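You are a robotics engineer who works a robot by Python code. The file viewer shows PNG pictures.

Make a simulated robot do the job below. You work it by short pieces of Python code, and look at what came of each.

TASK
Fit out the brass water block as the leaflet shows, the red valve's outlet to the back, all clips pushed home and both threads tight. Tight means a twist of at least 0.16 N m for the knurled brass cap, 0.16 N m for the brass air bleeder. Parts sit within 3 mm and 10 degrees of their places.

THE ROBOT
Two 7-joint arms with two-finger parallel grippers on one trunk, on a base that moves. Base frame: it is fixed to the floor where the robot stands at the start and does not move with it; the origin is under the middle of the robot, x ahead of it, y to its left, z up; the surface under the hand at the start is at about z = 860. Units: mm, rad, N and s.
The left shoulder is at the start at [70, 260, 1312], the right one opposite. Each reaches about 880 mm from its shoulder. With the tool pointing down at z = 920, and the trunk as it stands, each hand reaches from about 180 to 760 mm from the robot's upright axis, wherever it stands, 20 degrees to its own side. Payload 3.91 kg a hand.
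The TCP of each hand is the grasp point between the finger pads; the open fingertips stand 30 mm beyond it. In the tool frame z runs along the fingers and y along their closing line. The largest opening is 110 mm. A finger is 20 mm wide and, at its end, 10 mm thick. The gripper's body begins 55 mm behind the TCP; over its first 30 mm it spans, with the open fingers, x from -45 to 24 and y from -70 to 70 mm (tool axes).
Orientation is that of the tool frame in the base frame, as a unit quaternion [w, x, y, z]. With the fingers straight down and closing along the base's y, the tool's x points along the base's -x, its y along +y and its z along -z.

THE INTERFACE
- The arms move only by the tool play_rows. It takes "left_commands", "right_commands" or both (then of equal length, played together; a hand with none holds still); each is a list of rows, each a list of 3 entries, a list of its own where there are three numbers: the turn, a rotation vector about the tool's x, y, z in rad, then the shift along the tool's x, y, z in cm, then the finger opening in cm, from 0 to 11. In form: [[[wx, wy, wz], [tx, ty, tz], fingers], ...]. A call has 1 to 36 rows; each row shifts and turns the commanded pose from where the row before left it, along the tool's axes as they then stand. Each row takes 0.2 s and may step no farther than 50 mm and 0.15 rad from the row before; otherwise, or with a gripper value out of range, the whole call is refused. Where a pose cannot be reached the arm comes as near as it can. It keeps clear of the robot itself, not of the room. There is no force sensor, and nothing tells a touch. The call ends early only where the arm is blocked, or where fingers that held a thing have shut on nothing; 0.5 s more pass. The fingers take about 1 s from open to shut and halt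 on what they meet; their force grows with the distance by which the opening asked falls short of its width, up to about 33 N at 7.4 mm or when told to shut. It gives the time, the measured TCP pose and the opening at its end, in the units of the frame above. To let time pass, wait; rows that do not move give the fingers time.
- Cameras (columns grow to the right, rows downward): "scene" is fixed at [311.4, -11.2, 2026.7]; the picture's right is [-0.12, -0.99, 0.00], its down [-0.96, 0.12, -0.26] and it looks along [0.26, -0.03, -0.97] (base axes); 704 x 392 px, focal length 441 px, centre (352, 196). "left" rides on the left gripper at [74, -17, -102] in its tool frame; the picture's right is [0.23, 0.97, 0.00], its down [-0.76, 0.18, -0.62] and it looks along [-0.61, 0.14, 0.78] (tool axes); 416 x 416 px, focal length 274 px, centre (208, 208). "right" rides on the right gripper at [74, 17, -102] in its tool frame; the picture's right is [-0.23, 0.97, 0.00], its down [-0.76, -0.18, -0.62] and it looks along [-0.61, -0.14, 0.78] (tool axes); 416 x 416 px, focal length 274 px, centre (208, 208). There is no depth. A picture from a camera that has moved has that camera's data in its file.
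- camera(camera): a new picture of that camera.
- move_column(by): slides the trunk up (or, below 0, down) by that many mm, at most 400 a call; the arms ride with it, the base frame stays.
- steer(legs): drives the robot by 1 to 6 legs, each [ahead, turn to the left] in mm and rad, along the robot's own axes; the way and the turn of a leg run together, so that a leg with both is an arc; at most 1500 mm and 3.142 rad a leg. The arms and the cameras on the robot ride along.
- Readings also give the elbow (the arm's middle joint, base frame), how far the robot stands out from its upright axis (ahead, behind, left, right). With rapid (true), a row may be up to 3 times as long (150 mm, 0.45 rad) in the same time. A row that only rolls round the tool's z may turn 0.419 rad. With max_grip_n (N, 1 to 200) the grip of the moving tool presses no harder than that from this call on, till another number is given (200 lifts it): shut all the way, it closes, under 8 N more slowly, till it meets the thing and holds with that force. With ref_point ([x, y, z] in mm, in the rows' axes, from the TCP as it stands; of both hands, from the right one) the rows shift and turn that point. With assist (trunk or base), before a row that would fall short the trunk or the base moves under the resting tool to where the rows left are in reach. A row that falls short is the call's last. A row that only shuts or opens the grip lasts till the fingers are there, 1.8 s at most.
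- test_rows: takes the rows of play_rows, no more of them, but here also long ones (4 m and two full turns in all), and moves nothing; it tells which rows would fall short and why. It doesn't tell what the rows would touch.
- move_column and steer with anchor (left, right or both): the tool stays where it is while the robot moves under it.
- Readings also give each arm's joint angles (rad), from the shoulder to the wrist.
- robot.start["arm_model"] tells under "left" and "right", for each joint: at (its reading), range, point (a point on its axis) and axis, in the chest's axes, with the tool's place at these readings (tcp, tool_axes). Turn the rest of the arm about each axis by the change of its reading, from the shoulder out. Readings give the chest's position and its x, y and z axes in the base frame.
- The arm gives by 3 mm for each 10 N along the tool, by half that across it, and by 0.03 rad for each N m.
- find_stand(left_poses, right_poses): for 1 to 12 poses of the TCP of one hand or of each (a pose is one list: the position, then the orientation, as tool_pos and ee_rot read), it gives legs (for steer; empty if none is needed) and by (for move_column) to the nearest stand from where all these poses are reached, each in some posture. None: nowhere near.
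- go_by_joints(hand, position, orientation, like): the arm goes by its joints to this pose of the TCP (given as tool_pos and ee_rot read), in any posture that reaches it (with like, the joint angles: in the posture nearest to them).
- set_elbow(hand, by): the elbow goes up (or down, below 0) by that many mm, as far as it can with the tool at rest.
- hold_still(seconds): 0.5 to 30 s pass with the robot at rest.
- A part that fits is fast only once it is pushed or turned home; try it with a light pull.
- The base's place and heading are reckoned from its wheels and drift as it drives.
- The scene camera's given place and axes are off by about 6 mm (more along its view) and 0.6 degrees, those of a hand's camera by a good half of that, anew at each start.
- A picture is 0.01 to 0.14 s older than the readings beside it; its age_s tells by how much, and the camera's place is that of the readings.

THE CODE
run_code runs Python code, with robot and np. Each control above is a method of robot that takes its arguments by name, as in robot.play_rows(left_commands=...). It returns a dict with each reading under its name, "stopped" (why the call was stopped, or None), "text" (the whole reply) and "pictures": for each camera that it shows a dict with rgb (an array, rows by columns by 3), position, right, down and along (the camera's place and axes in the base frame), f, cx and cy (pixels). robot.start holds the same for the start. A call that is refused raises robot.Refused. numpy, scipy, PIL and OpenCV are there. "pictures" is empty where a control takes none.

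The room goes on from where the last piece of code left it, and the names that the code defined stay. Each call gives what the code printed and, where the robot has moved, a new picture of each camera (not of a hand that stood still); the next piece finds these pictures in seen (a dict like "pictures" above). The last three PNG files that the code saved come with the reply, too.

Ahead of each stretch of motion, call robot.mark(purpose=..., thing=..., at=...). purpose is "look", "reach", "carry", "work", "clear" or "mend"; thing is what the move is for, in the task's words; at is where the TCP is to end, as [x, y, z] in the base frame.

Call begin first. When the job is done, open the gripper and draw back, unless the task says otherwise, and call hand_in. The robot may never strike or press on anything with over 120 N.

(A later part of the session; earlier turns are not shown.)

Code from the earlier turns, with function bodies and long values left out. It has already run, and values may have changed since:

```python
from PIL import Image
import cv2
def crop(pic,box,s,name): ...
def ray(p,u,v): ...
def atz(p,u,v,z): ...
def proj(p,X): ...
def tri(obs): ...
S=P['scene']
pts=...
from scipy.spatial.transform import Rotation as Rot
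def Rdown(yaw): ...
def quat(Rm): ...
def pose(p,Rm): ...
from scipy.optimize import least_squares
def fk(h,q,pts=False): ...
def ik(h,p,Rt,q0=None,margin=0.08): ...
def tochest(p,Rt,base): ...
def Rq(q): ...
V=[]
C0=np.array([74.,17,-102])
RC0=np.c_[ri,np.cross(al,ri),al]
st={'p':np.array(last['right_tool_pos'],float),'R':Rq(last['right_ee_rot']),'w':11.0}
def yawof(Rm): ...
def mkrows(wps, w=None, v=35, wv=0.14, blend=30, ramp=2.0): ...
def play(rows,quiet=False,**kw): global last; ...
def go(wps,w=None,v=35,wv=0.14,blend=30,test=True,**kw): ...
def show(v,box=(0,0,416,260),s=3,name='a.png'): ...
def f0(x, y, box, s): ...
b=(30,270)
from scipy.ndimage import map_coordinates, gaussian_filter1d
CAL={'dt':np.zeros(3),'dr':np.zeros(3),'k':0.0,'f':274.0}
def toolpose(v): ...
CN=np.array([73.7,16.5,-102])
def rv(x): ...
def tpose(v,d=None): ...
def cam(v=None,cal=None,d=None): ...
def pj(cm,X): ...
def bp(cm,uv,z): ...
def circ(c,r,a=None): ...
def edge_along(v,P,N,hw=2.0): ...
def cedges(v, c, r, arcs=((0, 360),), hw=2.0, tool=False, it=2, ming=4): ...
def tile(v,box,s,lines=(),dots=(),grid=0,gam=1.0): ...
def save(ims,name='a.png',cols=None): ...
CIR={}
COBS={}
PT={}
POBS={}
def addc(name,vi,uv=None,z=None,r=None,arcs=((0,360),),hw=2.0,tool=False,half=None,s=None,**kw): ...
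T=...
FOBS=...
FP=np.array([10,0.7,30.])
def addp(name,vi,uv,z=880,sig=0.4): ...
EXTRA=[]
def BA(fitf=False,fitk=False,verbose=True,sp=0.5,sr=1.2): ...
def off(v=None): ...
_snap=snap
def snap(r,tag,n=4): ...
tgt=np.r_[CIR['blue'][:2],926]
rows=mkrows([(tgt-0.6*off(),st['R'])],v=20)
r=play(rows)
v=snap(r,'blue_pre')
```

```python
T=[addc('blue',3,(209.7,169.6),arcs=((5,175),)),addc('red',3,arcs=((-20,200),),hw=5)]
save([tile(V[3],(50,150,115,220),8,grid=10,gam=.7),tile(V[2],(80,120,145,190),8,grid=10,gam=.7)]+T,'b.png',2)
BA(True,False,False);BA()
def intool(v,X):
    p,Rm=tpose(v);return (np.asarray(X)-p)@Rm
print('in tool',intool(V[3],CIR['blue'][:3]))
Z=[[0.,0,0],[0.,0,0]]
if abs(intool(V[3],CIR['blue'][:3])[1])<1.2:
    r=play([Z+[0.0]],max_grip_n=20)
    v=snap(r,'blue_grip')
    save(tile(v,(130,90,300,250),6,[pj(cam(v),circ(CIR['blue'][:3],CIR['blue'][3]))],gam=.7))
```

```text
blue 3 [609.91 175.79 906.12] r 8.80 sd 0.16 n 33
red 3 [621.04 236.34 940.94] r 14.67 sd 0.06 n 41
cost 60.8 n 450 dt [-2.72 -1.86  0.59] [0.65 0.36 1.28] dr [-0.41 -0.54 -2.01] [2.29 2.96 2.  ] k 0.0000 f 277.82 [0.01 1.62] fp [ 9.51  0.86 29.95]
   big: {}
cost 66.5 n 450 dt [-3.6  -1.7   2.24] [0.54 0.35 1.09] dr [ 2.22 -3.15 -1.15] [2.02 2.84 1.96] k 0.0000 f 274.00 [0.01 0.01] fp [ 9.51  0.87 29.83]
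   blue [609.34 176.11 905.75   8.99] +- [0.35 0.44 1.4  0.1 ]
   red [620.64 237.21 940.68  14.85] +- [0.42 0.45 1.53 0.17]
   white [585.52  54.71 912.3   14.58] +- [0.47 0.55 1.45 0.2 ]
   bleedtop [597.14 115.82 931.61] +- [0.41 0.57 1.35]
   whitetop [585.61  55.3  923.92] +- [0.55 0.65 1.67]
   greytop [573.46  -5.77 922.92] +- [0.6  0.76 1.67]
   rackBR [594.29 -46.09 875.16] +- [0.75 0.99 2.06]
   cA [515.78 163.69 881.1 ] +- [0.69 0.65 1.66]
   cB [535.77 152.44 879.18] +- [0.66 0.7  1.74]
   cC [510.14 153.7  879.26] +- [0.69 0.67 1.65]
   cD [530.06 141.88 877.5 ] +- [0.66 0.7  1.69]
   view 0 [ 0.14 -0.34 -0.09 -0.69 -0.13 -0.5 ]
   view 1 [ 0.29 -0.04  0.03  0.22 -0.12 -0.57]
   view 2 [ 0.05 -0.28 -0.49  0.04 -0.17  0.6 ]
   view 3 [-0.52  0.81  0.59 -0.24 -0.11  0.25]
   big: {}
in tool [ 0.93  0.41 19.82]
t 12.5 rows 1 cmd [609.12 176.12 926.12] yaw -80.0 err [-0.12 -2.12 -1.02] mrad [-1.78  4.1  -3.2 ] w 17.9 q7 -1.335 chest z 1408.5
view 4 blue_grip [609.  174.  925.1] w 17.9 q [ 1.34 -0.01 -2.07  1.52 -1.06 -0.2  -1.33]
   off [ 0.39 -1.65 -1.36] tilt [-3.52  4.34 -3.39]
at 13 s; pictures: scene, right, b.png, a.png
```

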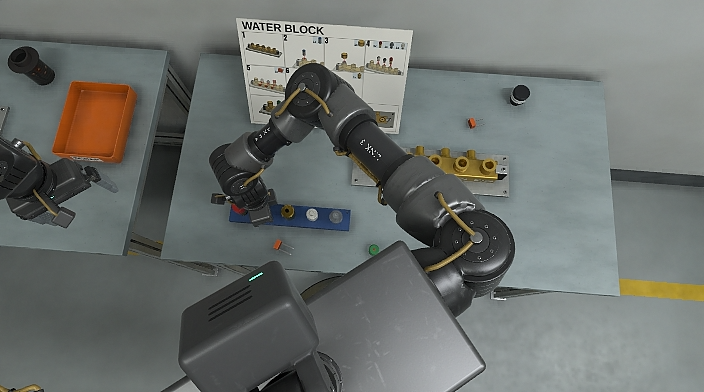

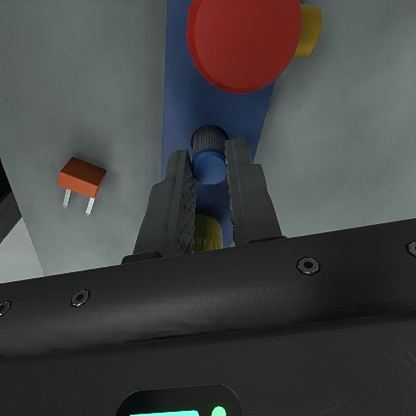

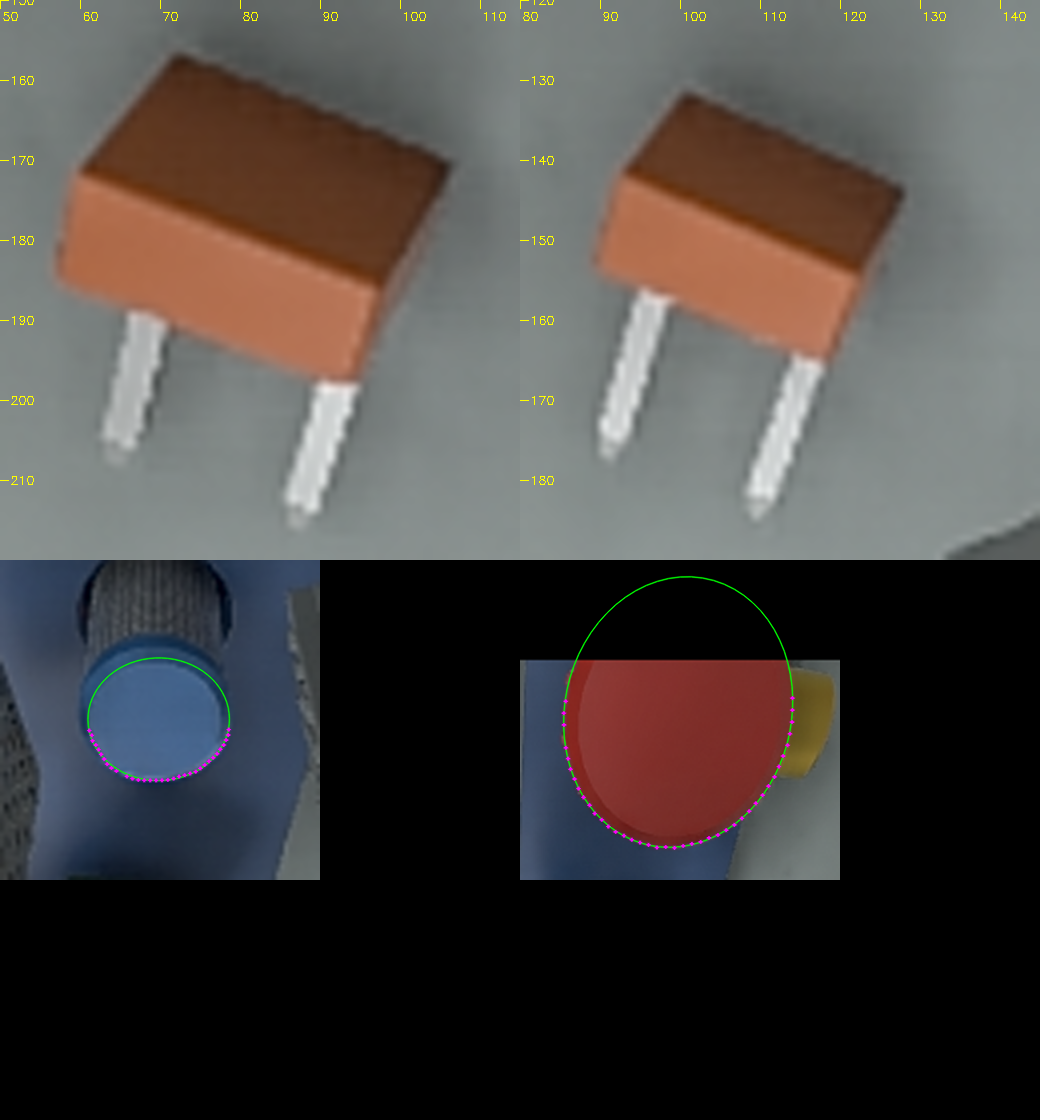

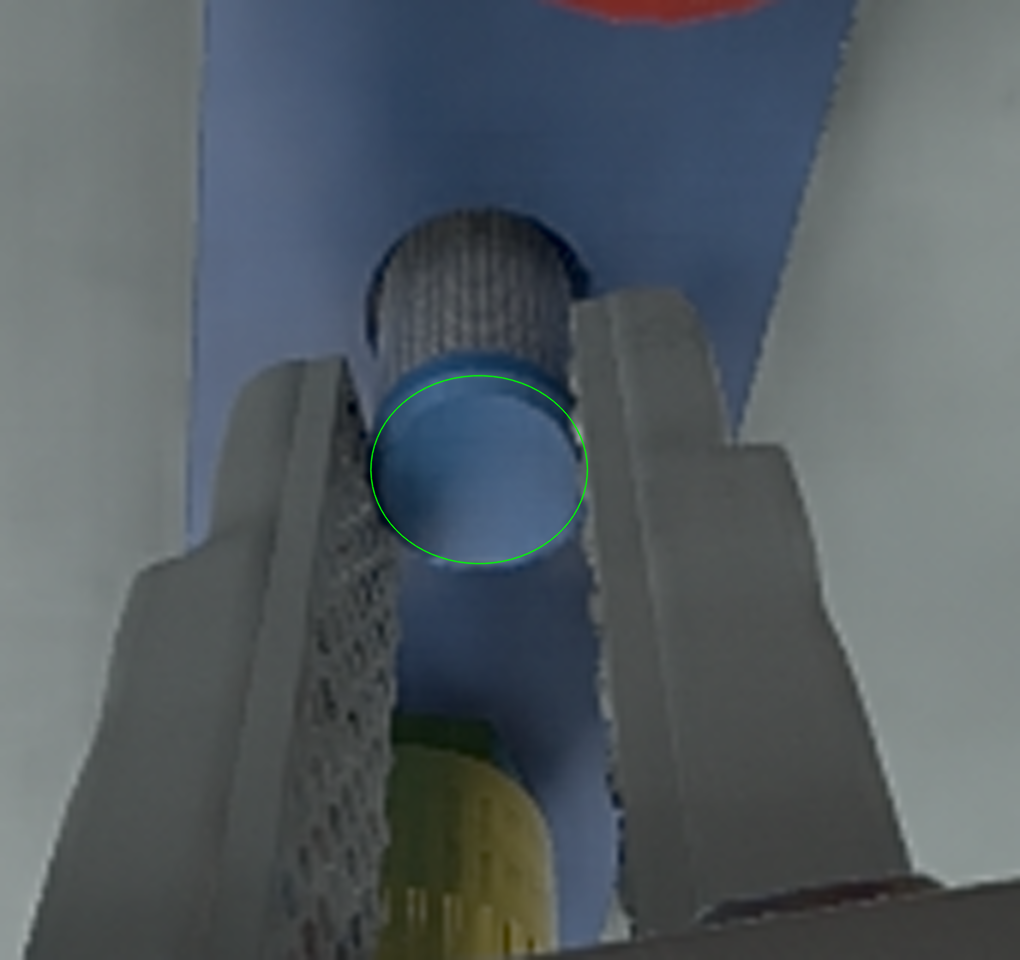

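```python
for n,a,c in [('cA',(78,171),(622-520,172)),('cB',(378,289),(861-520,274)),('cC',(54,277),(592-520,266)),('cD',(358,385),(830-520,365))]:
    addp(n,3,(50+a[0]/8,150+a[1]/8));addp(n,2,(80+c[0]/8,120+c[1]/8))
addp('cE',3,(50+178/8,150+53/8),862);addp('cE',2,(80+(687-520)/8,120+91/8));addp('cF',3,(50+453/8,150+162/8),862);addp('cF',2,(80+(906-520)/8,120+190/8))
BA(True,False,True,sp=0.7)
sobs=[(CIR['blue'][:3],(210+330/6,140+425/6)),(PT['bleedtop'],(210+462/6,140+424/6)),(PT['whitetop'],(210+607/6,140+437/6)),(PT['greytop'],(210+754/6,140+450/6)),(PT['rackBR'],(210+845/6,140+418/6))]
def regscene(sobs):
    def mk(x):
        Rz=rv([0,0,x[3]*1e-3])@rv(np.r_[x[4:6],0]*1e-3);d=dict(S);d['position']=S['position']+x[:3]
        for k in('right','down','along'): d[k]=Rz@S[k]
        return d
    s=least_squares(lambda x:np.r_[np.ravel([(proj(mk(x),X)-uv)/0.4 for X,uv in sobs]),x/[8,8,10,12,10,10]],np.zeros(6))
    print('scene fit',s.x,np.abs(s.fun[:-6]).max());return mk(s.x)
S2=regscene(sobs)
def asp(v):
    c,Rc,cal=cam(v);return {'position':c,'right':Rc[:,0],'down':Rc[:,1],'along':Rc[:,2],'f':cal['f'],'cx':208,'cy':208}
X,e=tri([(S2,*pts['p1'][:2]),(asp(V[0]),63.3,128.9)]);print('p1',X,e)
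robot.mark(purpose="carry",thing="blue strainer",at=[float(X[0]),float(X[1]),965.])
p=st['p'].copy()
r=go([(p+[0,0,22],st['R']),(p+[0,0,95],st['R']),([695,-75,1040],Rdown(np.radians(-58)))],blend=35)
v=snap(r,'toP1');show(v)
```

```text
cost 61.6 n 472 dt [-2.76 -1.93  0.55] [0.68 0.38 1.29] dr [-0.82 -0.11 -2.17] [2.32 3.3  2.04] k 0.0000 f 277.88 [0.01 1.65] fp [ 9.5   0.85 29.95]
   blue [609.43 176.09 905.66   8.98] +- [0.45 0.51 1.45 0.1 ]
   red [620.65 237.33 940.45  14.96] +- [0.51 0.53 1.58 0.18]
   white [585.81  55.37 912.43  14.49] +- [0.56 0.67 1.54 0.21]
   bleedtop [597.28 116.05 931.51] +- [0.49 0.63 1.4 ]
   whitetop [585.85  55.92 924.05] +- [0.62 0.74 1.73]
   greytop [573.87  -4.84 922.62] +- [0.68 0.91 1.77]
   rackBR [594.83 -44.72 874.67] +- [0.83 1.2  2.19]
   cA [516.46 164.08 879.86] +- [0.78 0.63 1.56]
   cB [536.48 152.42 880.19] +- [0.71 0.67 1.61]
   cC [510.35 154.18 879.24] +- [0.8  0.65 1.56]
   cD [530.61 141.68 878.3 ] +- [0.73 0.68 1.59]
   cE [517.32 164.39 861.83] +- [1.67 1.47 3.28]
   cF [536.39 151.89 860.12] +- [1.47 1.8  3.58]
   view 0 [ 0.14 -0.22 -0.21 -0.36 -0.11 -0.08]
   view 1 [ 0.17 -0.02  0.33  0.36  0.1  -1.01]
   view 2 [ 0.06 -0.32 -0.38  0.5   0.06  0.34]
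   view 3 [-0.38  0.6   0.26 -0.76 -0.35  0.59]
   big: {}
scene fit [ 5.73 -3.59 -9.97  5.   -2.45 -6.75] 1.179975375617346
p1 [ 711.71 -139.28  937.13] [array([0.2, 0.3]), array([0.3, 0.7])]
t 15.6 rows 13 cmd [ 695.  -75. 1040.] yaw -58.0 err [-1.3  0.1 -1.4] mrad [-0.97 -1.75 -2.68] w 17.9 q7 -1.894 chest z 1408.8
view 5 toP1 [ 693.7  -74.9 1038.6] w 17.9 q [ 1.65  0.74 -2.15  2.16 -1.1  -0.23 -1.89]
   off [-0.35 -0.01 -0.77] tilt [-2.21 -2.32 -4.04]
at 16 s; pictures: scene, right, a.png
```

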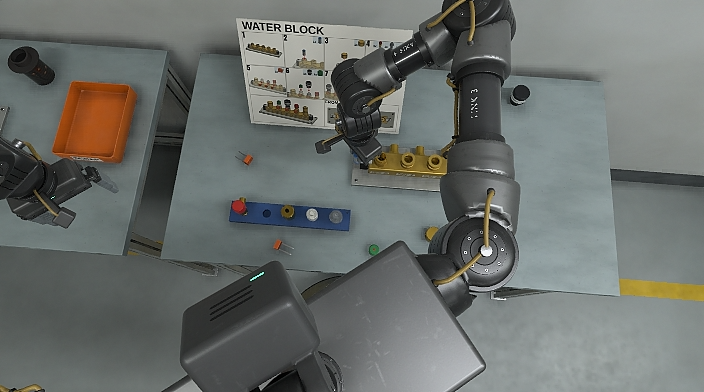

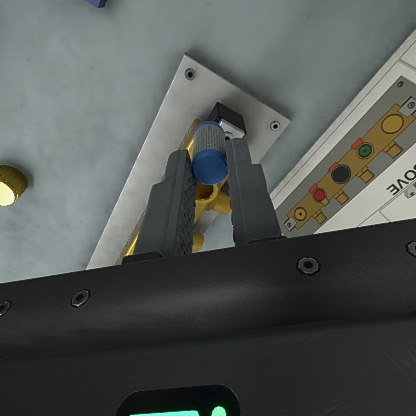

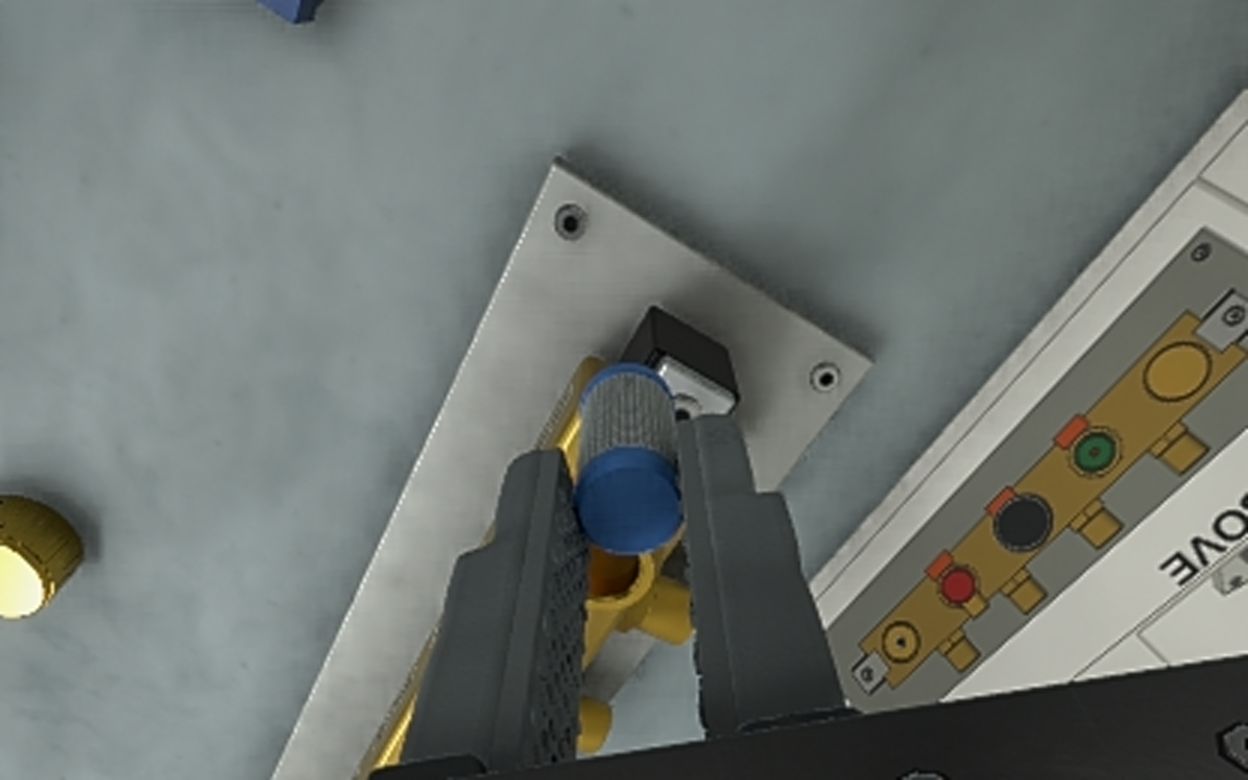

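```python
r=go([([711.5,-139.5,1035],Rdown(np.radians(-58)))],v=25)
v=snap(r,'overP1');show(v)
save([tile(V[5],(175,40,300,160),7,grid=10,gam=.8)],'b.png')
save([tile(V[0],(40,80,150,170),9,grid=10,gam=.8)],'c.png')
```

```text
t 17.0 rows 5 cmd [ 711.5 -139.5 1035. ] yaw -58.0 err [-0.8  2.2 -0.5] mrad [-0.97 -1.75 -4.43] w 17.9 q7 -2.096 chest z 1408.8
view 6 overP1 [ 710.7 -137.3 1034.5] w 17.9 q [ 1.66  0.93 -2.17  2.15 -1.09 -0.24 -2.1 ]
   off [ 0.43  1.63 -1.15] tilt [-1.34 -0.44 -5.42]
at 17 s; pictures: scene, right, a.png, b.png, c.png
```

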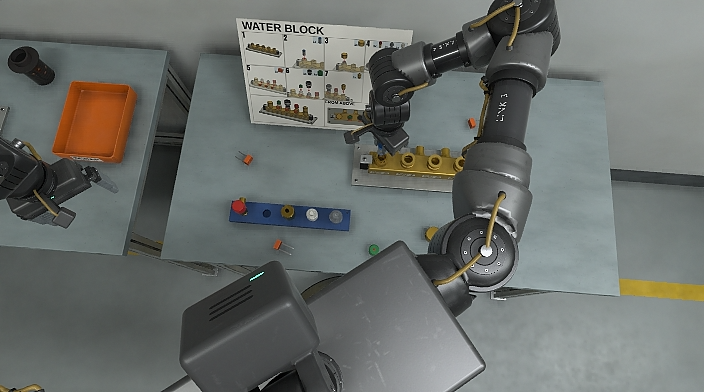

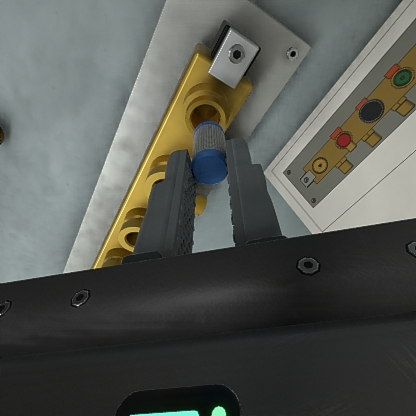

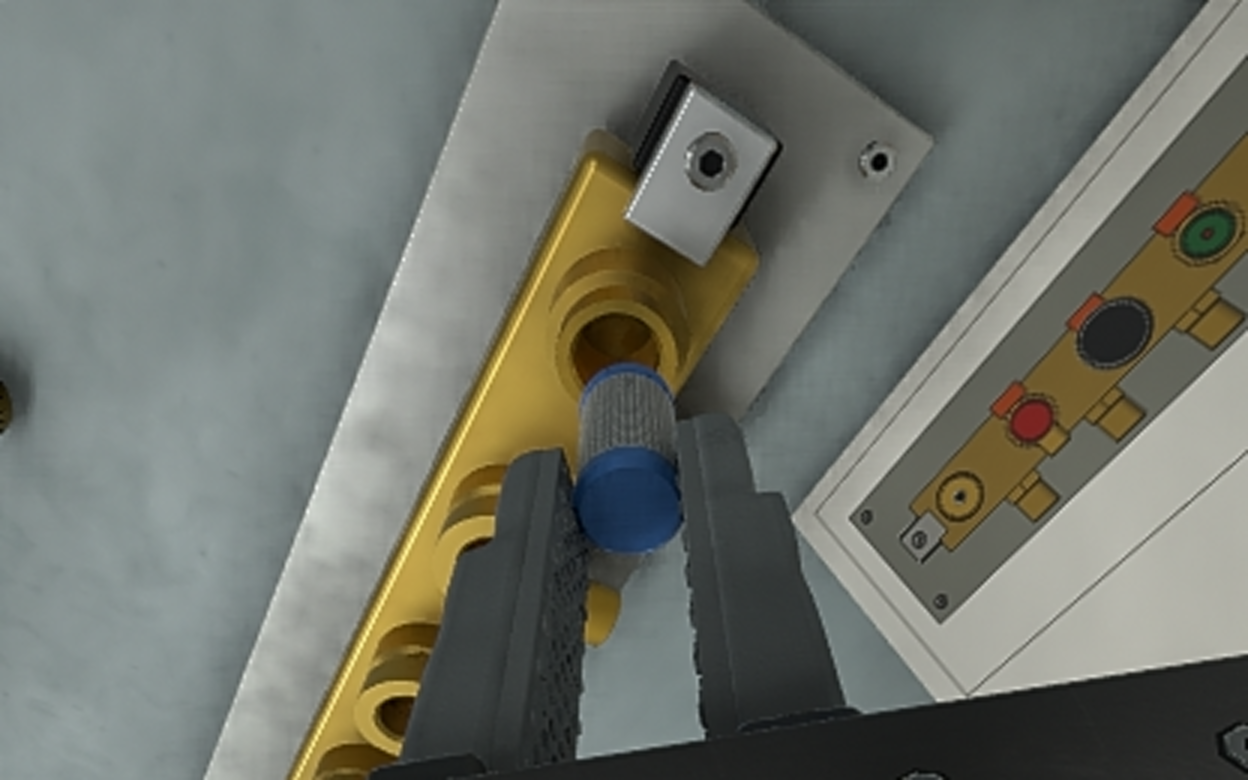

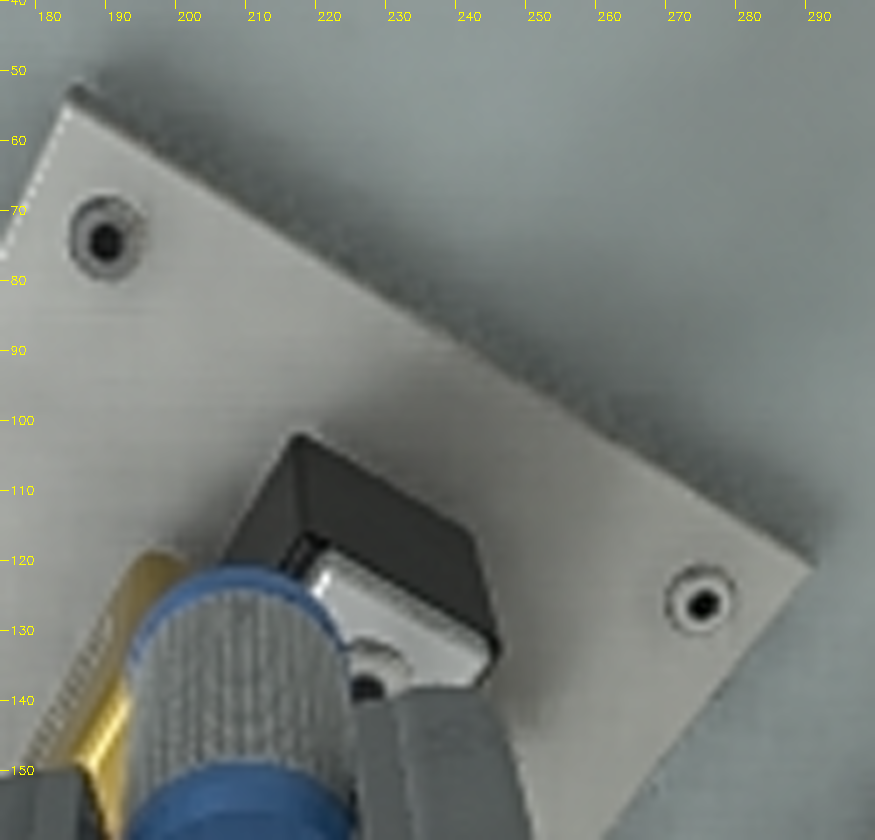

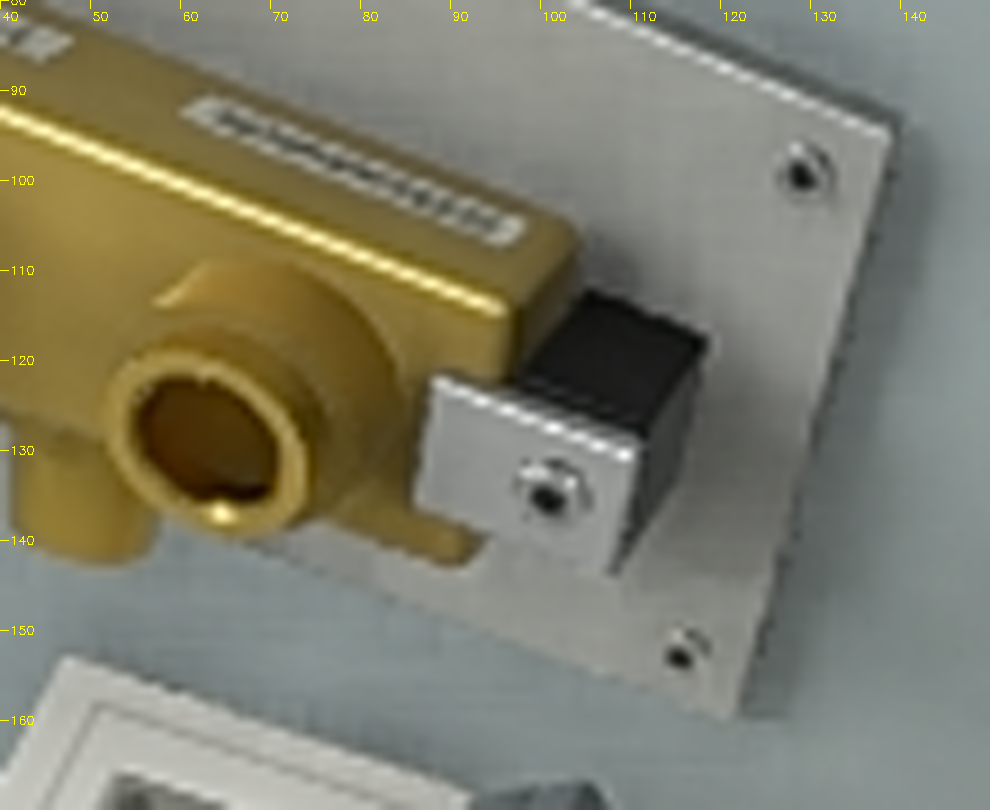

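```python
def blob(v,uv,rad):
    g=v['rgb'].mean(-1);uv=np.array(uv,float)
    for _ in range(3):
        a=np.arange(-rad,rad+.01,.2);X,Y=np.meshgrid(a,a);I=map_coordinates(g,[uv[1]+Y-.5,uv[0]+X-.5],order=1);m=X*X+Y*Y<rad*rad
        lo=I[m].min();th=lo+max(25,0.35*(np.percentile(I[m],70)-lo));w=np.clip((th-I)/(th-lo)*2,0,1)*m
        uv=uv+[(w*X).sum()/w.sum(),(w*Y).sum()/w.sum()]
    return uv
def addb(name,vi,uv=None,rad=3,z=870,sig=0.3):
    p0=pj(cam(V[vi]),PT[name]) if uv is None else uv
    u=blob(V[vi],p0,rad);addp(name,vi,u,z,sig);print(name,vi,u,u-p0)
addb('sFL',0,(129.1,99.4),2.5);addb('sBL',0,(115.5,153),2.3);addb('sCL',0,(100.7,135.3),2.8,915)
addb('sFL',5,(190.1,74.6),3.6);addb('sBL',5,(275.4,126.3),3.4)
addb('sBL',6,(879/3,162/3),3.6);addb('sCL',6,(711/3,163/3),5.5)
T=[addc('p1in',0,(63.3,128.9),937,10.7),addc('p1out',0,(63.2,129),937,15,((10,200),)),addc('p1in',6,(614/3,356/3),arcs=((150,365),)),addc('p1in',5,(607/3,572/3),arcs=((-20,110),)),
addc('p1out',6,(614/3,356/3),arcs=((140,380),),hw=1.3,ming=2),addc('p2in',0,(8,108),937,10.7,((-130,80),)),addc('p3in',6,(404/3,714/3),937,10.7,((110,280),))]
save(T,'a.png',4)
BA(True,False,True,sp=0.7)
save(tile(V[6],(175,75,245,190),10,grid=10,gam=.7),'b.png')
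```

```text
sFL 0 [129.03  99.72] [-0.07  0.32]
sBL 0 [115.57 153.2 ] [0.07 0.2 ]
sCL 0 [100.88 135.62] [0.18 0.32]
sFL 5 [190.13  74.7 ] [0.03 0.1 ]
sBL 5 [275.49 126.51] [0.09 0.21]
sBL 6 [293.14  54.06] [0.14 0.06]
sCL 6 [237.07  54.63] [0.07 0.3 ]
p1in 0 [ 711.41 -140.05  937.  ] r 10.48 sd 0.40 n 69
p1out 0 [ 713.69 -138.71  937.  ] r 12.64 sd 0.22 n 18
p1in 6 [ 710.01 -141.28  937.  ] r 10.69 sd 0.18 n 36
p1in 5 [ 710.79 -144.45  937.  ] r 10.70 sd 0.26 n 16
p1out 6 [ 708.32 -140.16  937.  ] r 11.99 sd 0.22 n 28
p2in 0 [ 697.93 -208.45  937.  ] r 10.29 sd 0.12 n 36
p3in 6 [ 683.51 -281.74  937.  ] r 11.64 sd 0.14 n 35
cost 154.0 n 761 dt [-2.86 -1.86  0.62] [0.56 0.37 1.23] dr [-0.48 -0.29 -1.47] [2.02 3.01 1.86] k 0.0000 f 277.02 [0.01 1.22] fp [ 9.52  0.93 29.95]
   blue [609.46 175.88 905.16   9.02] +- [0.43 0.5  1.4  0.1 ]
   red [620.78 237.32 940.03  15.02] +- [0.5  0.52 1.56 0.18]
   white [585.66  54.6  911.8   14.57] +- [0.47 0.52 1.52 0.2 ]
   p1in [ 709.45 -139.55  941.38   10.6 ] +- [0.64 0.92 1.93 0.11]
   p1out [ 706.73 -134.37  952.11   11.24] +- [0.65 0.96 2.1  0.14]
   p2in [ 697.52 -210.    937.78   10.31] +- [38.3  49.17 78.18  2.26]
   p3in [ 683.09 -282.05  937.34   11.71] +- [ 1.62 73.13 68.08  4.02]
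   bleedtop [597.21 115.58 931.15] +- [0.46 0.59 1.37]
   whitetop [585.72  55.15 923.47] +- [0.55 0.63 1.73]
   greytop [573.62  -5.9  922.1 ] +- [0.57 0.72 1.77]
   rackBR [594.59 -46.05 873.95] +- [0.71 0.88 2.16]
   cA [516.01 163.91 879.28] +- [0.66 0.63 1.52]
   cB [536.11 152.17 879.59] +- [0.61 0.67 1.56]
   cC [509.86 153.98 878.69] +- [0.67 0.65 1.53]
   cD [530.2  141.38 877.71] +- [0.61 0.68 1.54]
   cE [516.88 164.25 861.21] +- [1.62 1.47 3.26]
   cF [536.03 151.69 859.51] +- [1.43 1.81 3.56]
   sFL [675.25 -68.85 873.94] +- [0.64 0.73 2.6 ]
   sBL [769.63 -87.71 872.4 ] +- [1.21 0.8  2.75]
   sCL [718.04 -96.95 921.01] +- [0.76 0.75 2.33]
   view 0 [ 0.12 -1.    0.4  -0.44 -0.05 -0.35]
   view 1 [ 0.15 -0.34  0.4   0.18  0.08 -0.92]
   view 2 [ 0.1  -0.38 -0.45  0.47  0.07  0.35]
   view 3 [-0.34  0.58  0.05 -0.71 -0.38  0.59]
   view 5 [ 0.12  0.52 -1.75  0.16 -0.2  -0.11]
   view 6 [-0.15  0.53  0.81  0.01  0.06  0.05]
   big: {('p1out', 0): 1.4, ('p', 'sFL', 0): 1.0}
at 17 s; pictures: a.png, b.png
```

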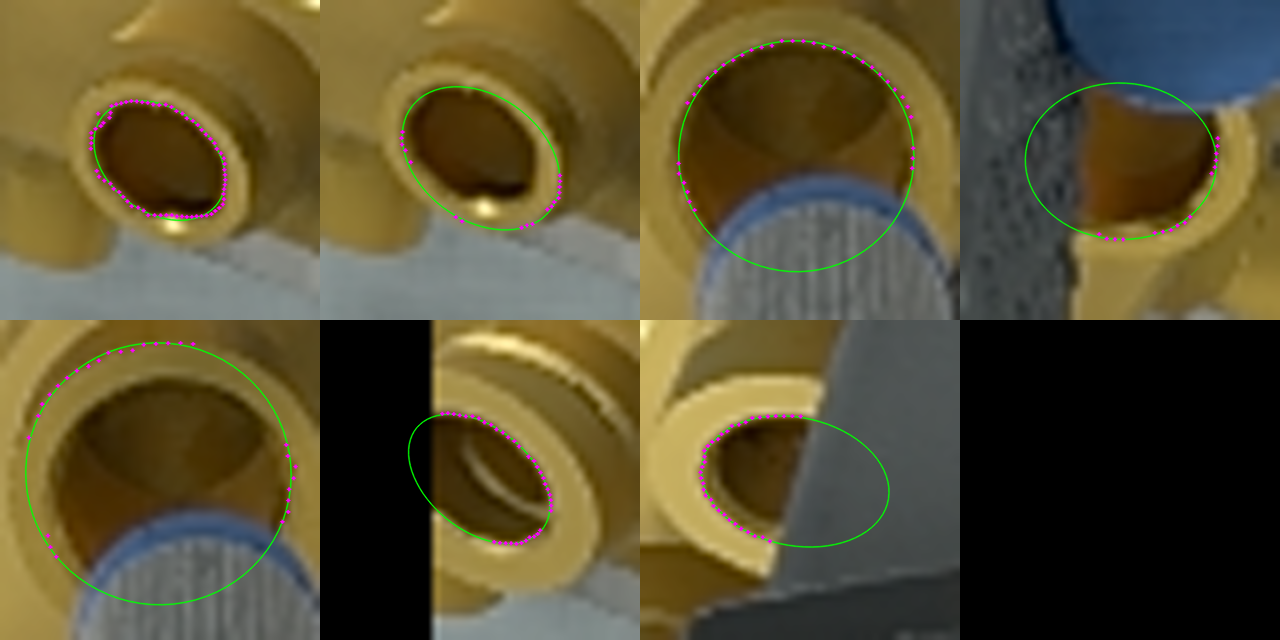

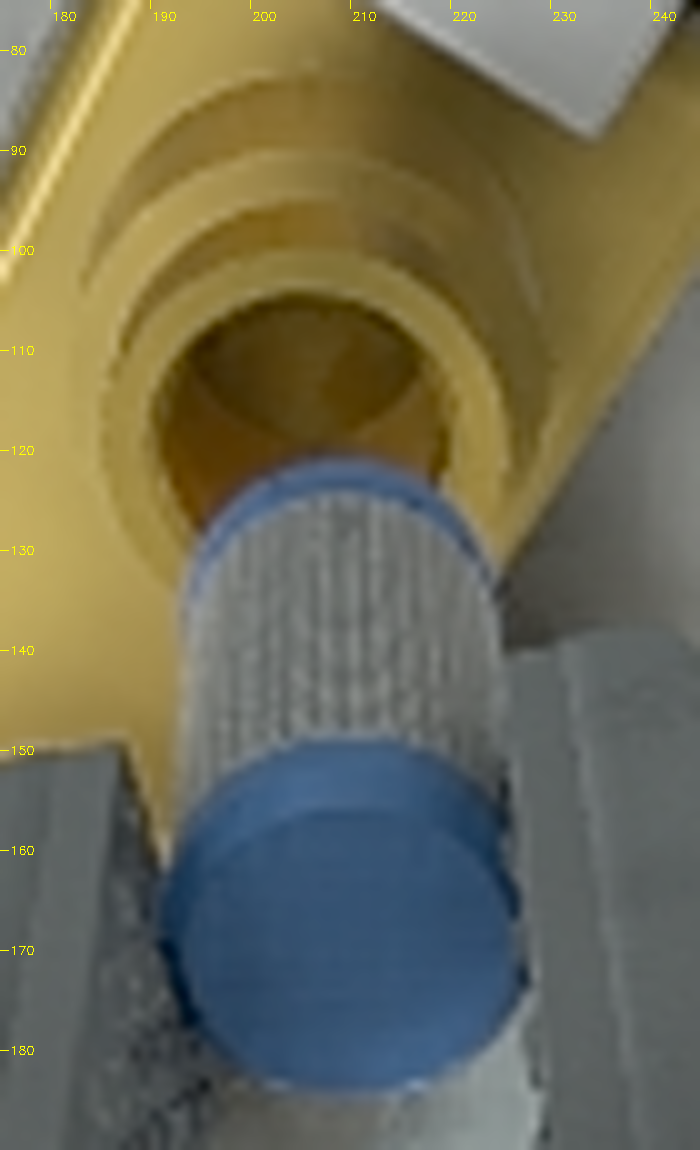

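```python
def drop(n,vi=None):
    for D in (COBS,POBS):
        for k in [k for k in D if k[0]==n and (vi is None or k[1]==vi)]: D.pop(k)
    if vi is None: CIR.pop(n,None);PT.pop(n,None)
drop('p1out');drop('p2in');drop('p3in')
T=[addc('p1out',0,(63.2,129),940,14.2,((20,130),(190,330)),hw=1.0,it=1),addc('p1out',6,(205.5,119.5),940,14.3,((170,340),),hw=1.5,ming=2,it=1),addc('p1in',0,arcs=((-80,50),(120,230)))]
BA(True,False,False,sp=0.7)
for n in ('p1in','p1out'): print(n,CIR[n])
for n in ('sFL','sBL','sCL'): print(n,PT[n])
print([V[i]['d'] for i in (0,5,6)])
def held(v,c,r,arcs,hw=2,half=40,ming=4):
    E,c2,r2,s_=cedges(v,c,r,arcs,hw,tool=True,ming=ming);X=bp(cam(),E,c[2])
    s=least_squares(lambda x:np.hypot(X[:,0]-x[0],X[:,1]-x[1])-r,c2[:2])
    print('held z',c[2],'free',c2[:2],'r %.2f'%r2,'fixed r',s.x,'sd %.2f'%s.fun.std())
    L_=pj(cam(),circ(c2,r2));m=np.round(L_.mean(0));return tile(v,(m[0]-half,m[1]-half,m[0]+half,m[1]+half),160//half,[L_],[E],gam=.8)
for z in (58,60,62,64): print(z,pj(cam(),circ([0.5,0,z],9.5))[:,1].min())
T.append(held(V[6],[0.5,0,60],9.5,((195,345),),hw=3))
T.append(held(V[6],[0.5,0,20],9,((40,140),),hw=2))
T.append(held(V[6],[0.5,0,26],9.5,((205,335),),hw=2))
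save(T,'a.png',3)
print('port in tool',intool(V[6],CIR['p1in'][:3]))
```

```text
p1out 0 [ 710.69 -140.72  940.  ] r 14.39 sd 0.23 n 43
p1out 6 [ 709.86 -141.13  940.  ] r 14.80 sd 0.10 n 27
p1in 0 [ 709.45 -140.13  941.38] r 10.68 sd 0.26 n 42
cost 107.1 n 679 dt [-3.34 -1.83  0.75] [0.55 0.35 1.22] dr [ 0.01  1.99 -1.52] [1.96 3.   1.83] k 0.0000 f 276.85 [0.01 1.21] fp [ 9.49  0.87 29.94]
   big: {}
p1in [ 709.25 -139.42  942.14   10.64]
p1out [ 709.26 -139.89  942.59   14.32]
sFL [675.05 -69.01 873.92]
sBL [769.28 -87.73 872.66]
sCL [717.87 -97.07 920.8 ]
[array([ 0.38, -0.54,  0.39, -0.57, -0.14, -0.46]), array([ 0.13,  0.33, -1.09,  0.06,  0.01,  0.02]), array([-0.24,  0.28,  0.56,  0.27, -0.13,  0.03])]
58 122.94113400314076
60 121.66266925571657
62 120.40824838086543
64 119.17719941358814
held z 60 free [ 1.12 -0.4 ] r 9.46 fixed r [ 1.08 -0.41] sd 0.09
held z 20 free [1.45 0.41] r 9.59 fixed r [0.81 0.28] sd 0.20
held z 26 free [-1.   -0.39] r 10.21 fixed r [-0.17 -0.19] sd 0.20
port in tool [-0.17 -3.03 92.27]
at 17 s; pictures: a.png
```

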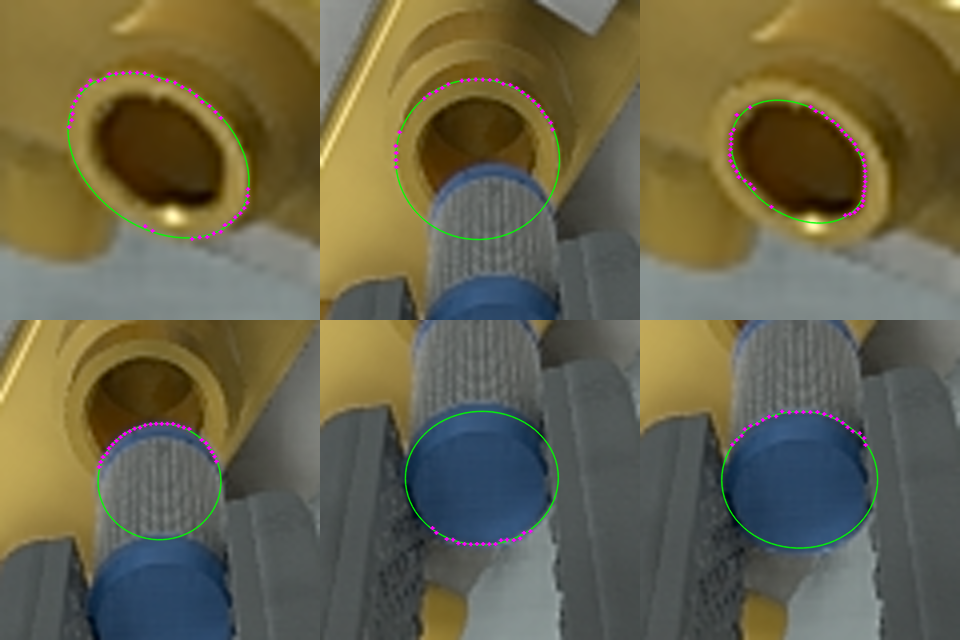

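```python
def shift_to(v,X,pt):
    # world shift that brings tool point pt onto world point X
    p,Rm=tpose(v);return np.asarray(X)-(p+Rm@np.asarray(pt,float))
d=shift_to(V[6],CIR['p1in'][:3],[0.6,-0.3,70]);print(d)
r=go([(st['p']+d,st['R'])],v=12,test=False)
v=snap(r,'P1close');i=len(V)-1
addb('sBL',i,rad=4);addb('sCL',i,rad=6.5)
save([tile(v,(170,85,245,190),9,[pj(cam(v),circ(CIR['p1in'][:3],CIR['p1in'][3])),pj(cam(v),circ(CIR['p1out'][:3],CIR['p1out'][3]))],grid=10,gam=.7),tile(v,(170,85,245,190),9,gam=.7)],'b.png')
```

```text
[ -1.9   -2.11 -22.27]
t 18.2 rows 4 cmd [ 709.6  -141.61 1012.73] yaw -58.0 err [-1.8  -0.29 -0.43] mrad [-0.97 -1.75 -4.43] w 17.9 q7 -2.136 chest z 1406.6
view 7 P1close [ 707.8 -141.9 1012.3] w 17.9 q [ 1.57  0.94 -2.13  2.12 -1.08 -0.28 -2.14]
   off [-0.3  -0.03 -0.34] tilt [-2.28 -2.75 -6.24]
sBL 7 [304.61  54.96] [-0.66  0.61]
sCL 7 [244.96  55.88] [-0.9   0.52]
at 18 s; pictures: scene, right, b.png
```

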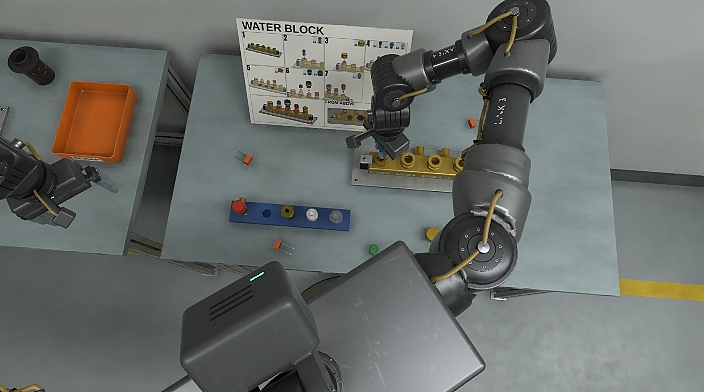

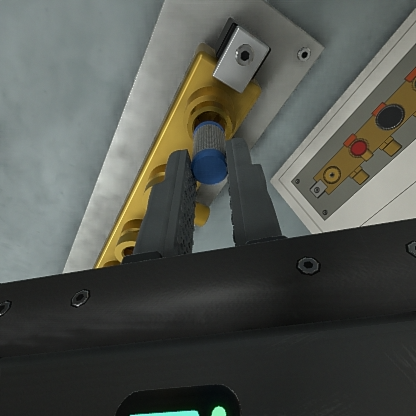

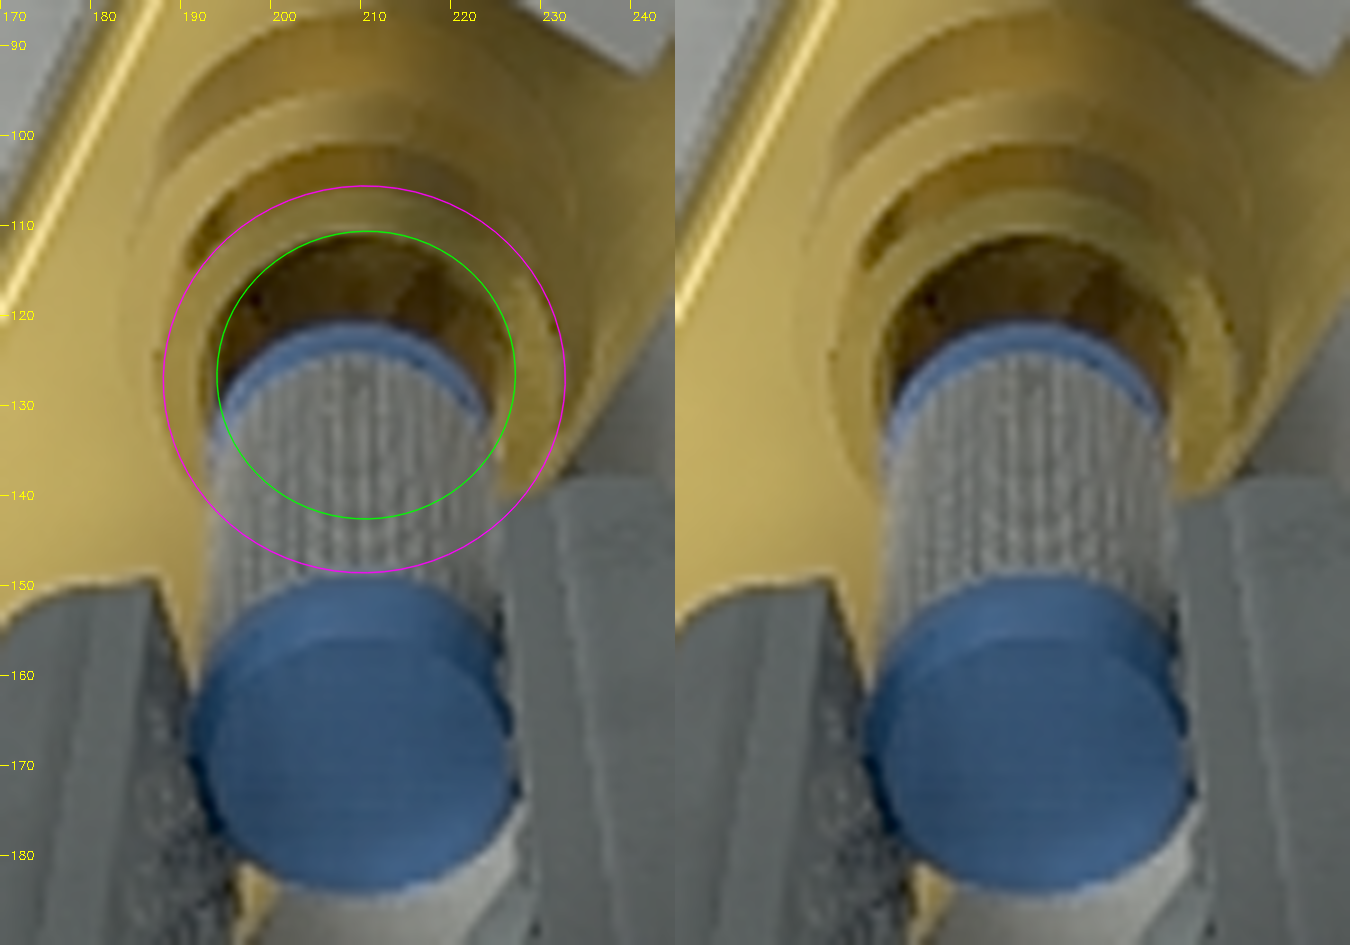

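```python
T=[addc('p1in',7,arcs=((185,355),)),addc('p1out',7,(209.5,127.7),arcs=((180,340),),hw=1.3,ming=2,it=1)]
BA(True,False,False,sp=0.7);print(CIR['p1in'],CIR['p1out'],V[7]['d'])
P1=(CIR['p1in'][:3]+CIR['p1out'][:3])/2
print('in tool',intool(V[7],P1))
d=shift_to(V[7],P1,[0.6,-0.3,70]);print(d);d[2]=0
if np.linalg.norm(d)<1.3:
    p=st['p']+0.7*d
    robot.mark(purpose="carry",thing="blue strainer",at=[float(p[0]),float(p[1]),974.])
    r=go([(p+[0,0,-6],st['R']),(p+[0,0,-38.5],st['R'])],v=6,test=False)
    v=snap(r,'P1in');i=len(V)-1
    save([tile(v,(160,105,255,210),9,[pj(cam(v),circ(CIR['p1out'][:3],CIR['p1out'][3]))],grid=10,gam=.7),held(v,[0.5,0,26],9.5,((205,335),),hw=2)],'b.png')
```

```text
p1in 7 [ 708.98 -140.52  942.14] r 11.34 sd 0.09 n 31
p1out 7 [ 708.87 -140.55  942.59] r 14.56 sd 0.14 n 22
cost 131.6 n 742 dt [-3.39 -1.76  0.84] [0.55 0.35 1.22] dr [ 0.5   1.89 -1.34] [1.91 2.93 1.77] k -0.0000 f 276.67 [0.01 1.18] fp [ 9.49  0.87 29.93]
   big: {}
[ 708.94 -139.36  942.85   10.78] [ 708.94 -139.78  943.36   14.34] [ 0.3   0.21 -0.31  0.3  -0.05  0.28]
in tool [ 2.15  0.33 68.96]
[-0.28  1.65  1.03]
at 18 s; pictures: none, as the robot has not moved
```

```python
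drop('p1in',5)
T=[addc('p1in',0,r=11.2,arcs=((-130,20),),hw=1.2,it=1),addc('p1out',5,arcs=((-20,110),),hw=1.5,ming=2,it=1),addc('p1out',0,arcs=((0,60),(110,330)),hw=1.0,ming=2,it=1),addc('p1in',6,r=11.2,arcs=((195,345),),hw=1.2,it=1),addc('p1in',7,r=11.2,arcs=((195,345),),hw=1.2,it=1),
addc('p1out',6,arcs=((140,380),),hw=1.2,ming=1.5,it=1),addc('p1out',7,arcs=((150,385),),hw=1.2,ming=1.5,it=1)]
save(T,'a.png',4)
EXTRA[:]=[lambda C,P_:(C['p1in'][:3]-C['p1out'][:3])/[.1,.1,.3],lambda C,P_:(P_['sFL'][2]-P_['sBL'][2])/.2,
 lambda C,P_:np.r_[P_['cA'][2]-P_['cB'][2],P_['cC'][2]-P_['cD'][2],P_['cE'][2]-P_['cF'][2]]/.2]
BA(True,False,False,sp=0.7);print(CIR['p1in'],CIR['p1out'],PT['sFL'],PT['cE'],[V[i]['d'] for i in (0,5,6,7)])
P1=(CIR['p1in'][:3]+CIR['p1out'][:3])/2
print('in tool',intool(V[7],P1),intool(V[3],CIR['blue'][:3]))
for z in (59,60,61,62): held(V[7],[0.5,0,z],9.5,((195,345),),hw=3)
# side silhouettes of the strainer: compare before and after the grip
save([tile(V[k],(185,112,235,190),8,gam=.6) for k in (3,4,7)],'b.png')
```

```text
p1in 0 [ 708.5  -139.4   942.85] r 10.45 sd 0.16 n 28
p1out 5 [ 709.27 -138.28  943.36] r 14.25 sd 0.13 n 20
p1out 0 [ 708.88 -139.37  943.36] r 14.30 sd 0.19 n 55
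p1in 6 [ 709.09 -140.05  942.85] r 11.36 sd 0.10 n 30
p1in 7 [ 709.16 -139.93  942.85] r 11.32 sd 0.08 n 27
p1out 6 [ 708.97 -139.76  943.36] r 14.31 sd 0.12 n 43
p1out 7 [ 709.06 -139.66  943.36] r 14.29 sd 0.12 n 35
cost 89.3 n 770 dt [-3.41 -1.67  1.11] [0.54 0.34 1.21] dr [ 1.06  0.78 -0.75] [1.88 2.82 1.76] k 0.0000 f 276.18 [0.01 1.16] fp [ 9.49  0.87 29.91]
   big: {}
[ 709.45 -140.09  942.24   11.31] [ 709.43 -140.09  942.11   14.36] [674.67 -69.46 874.88] [516.22 164.   860.5 ] [array([ 0.16, -0.4 ,  0.16, -0.53, -0.08, -0.67]), array([-0.21, -0.09,  0.12, -0.  ,  0.03, -0.02]), array([-0.13,  0.23,  0.06,  0.05, -0.15, -0.14]), array([ 0.51,  0.3 , -0.26,  0.12,  0.09,  0.22])]
in tool [ 1.49  0.28 69.95] [ 0.83  0.35 20.03]
held z 59 free [ 1.16 -0.16] r 9.70 fixed r [ 1.41 -0.14] sd 0.08
held z 60 free [ 0.7  -0.24] r 9.79 fixed r [ 1.05 -0.21] sd 0.08
held z 61 free [ 0.31 -0.35] r 9.81 fixed r [ 0.69 -0.31] sd 0.09
held z 62 free [-0.16 -0.45] r 9.90 fixed r [ 0.32 -0.4 ] sd 0.11
at 18 s; pictures: a.png, b.png
```

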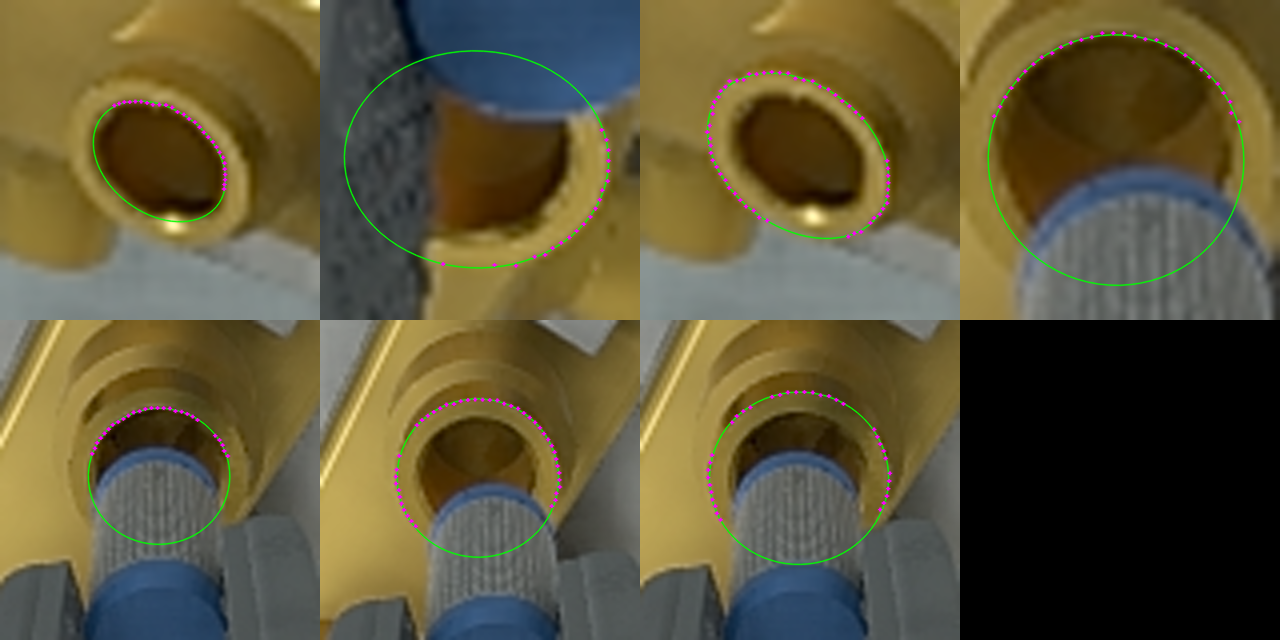

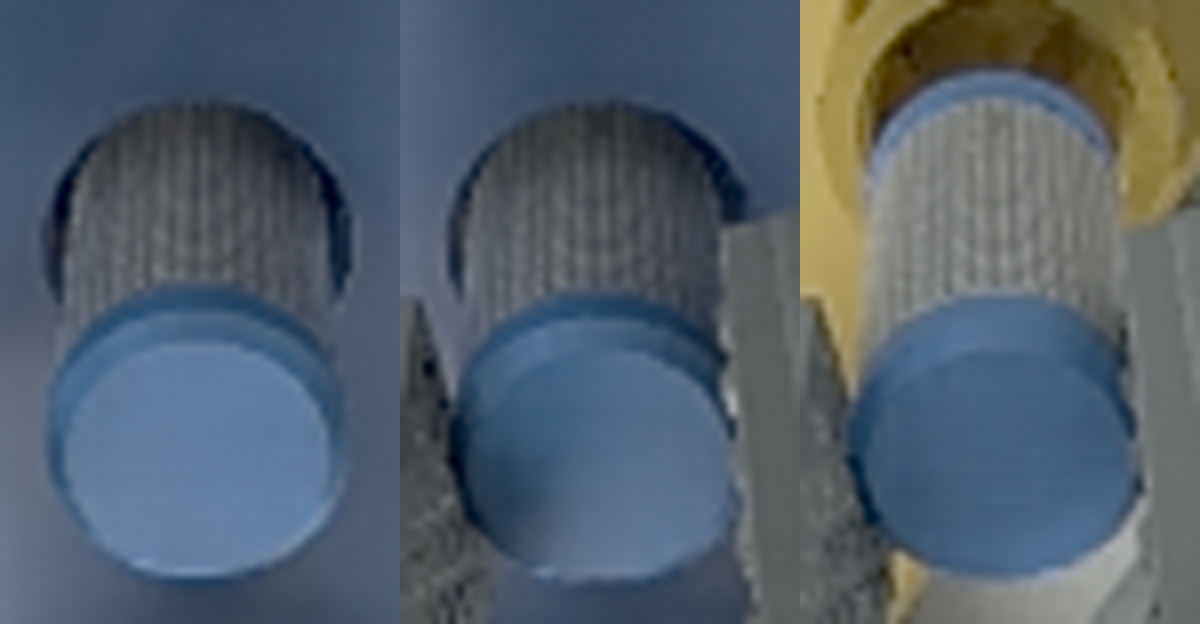

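```python
d=shift_to(V[7],P1,[0.7,-0.1,70]);print(d);d[2]=0
p=st['p']+d
robot.mark(purpose="carry",thing="blue strainer",at=[float(p[0]),float(p[1]),974.])
r=go([(p+[0,0,-5],st['R']),(p+[0,0,-38.5],st['R'])],v=6,test=False)
v=snap(r,'P1in');i=len(V)-1
addb('sBL',i,rad=4.5);addb('sCL',i,rad=8)
save([tile(v,(160,105,255,210),9,[pj(cam(v),circ(CIR['p1out'][:3],CIR['p1out'][3]))],grid=10,gam=.7),tile(v,(185,112,235,190),8,gam=.6)],'b.png')
```

```text
[-0.09  0.87  0.05]
t 20.3 rows 9 cmd [ 709.5  -140.74  974.23] yaw -58.0 err [ 0.8  -0.16  0.57] mrad [-0.97 -1.75 -2.68] w 17.9 q7 -2.206 chest z 1406.6
view 8 P1in [ 710.3 -140.9  974.8] w 17.9 q [ 1.47  0.92 -2.13  2.03 -1.01 -0.33 -2.21]
   off [ 0.9  -0.32  0.33] tilt [-1.3  -0.68 -4.72]
sBL 8 [320.42  66.32] [ 1.07 -0.07]
sCL 8 [252.65  70.42] [ 1.07 -0.11]
at 20 s; pictures: scene, right, b.png
```

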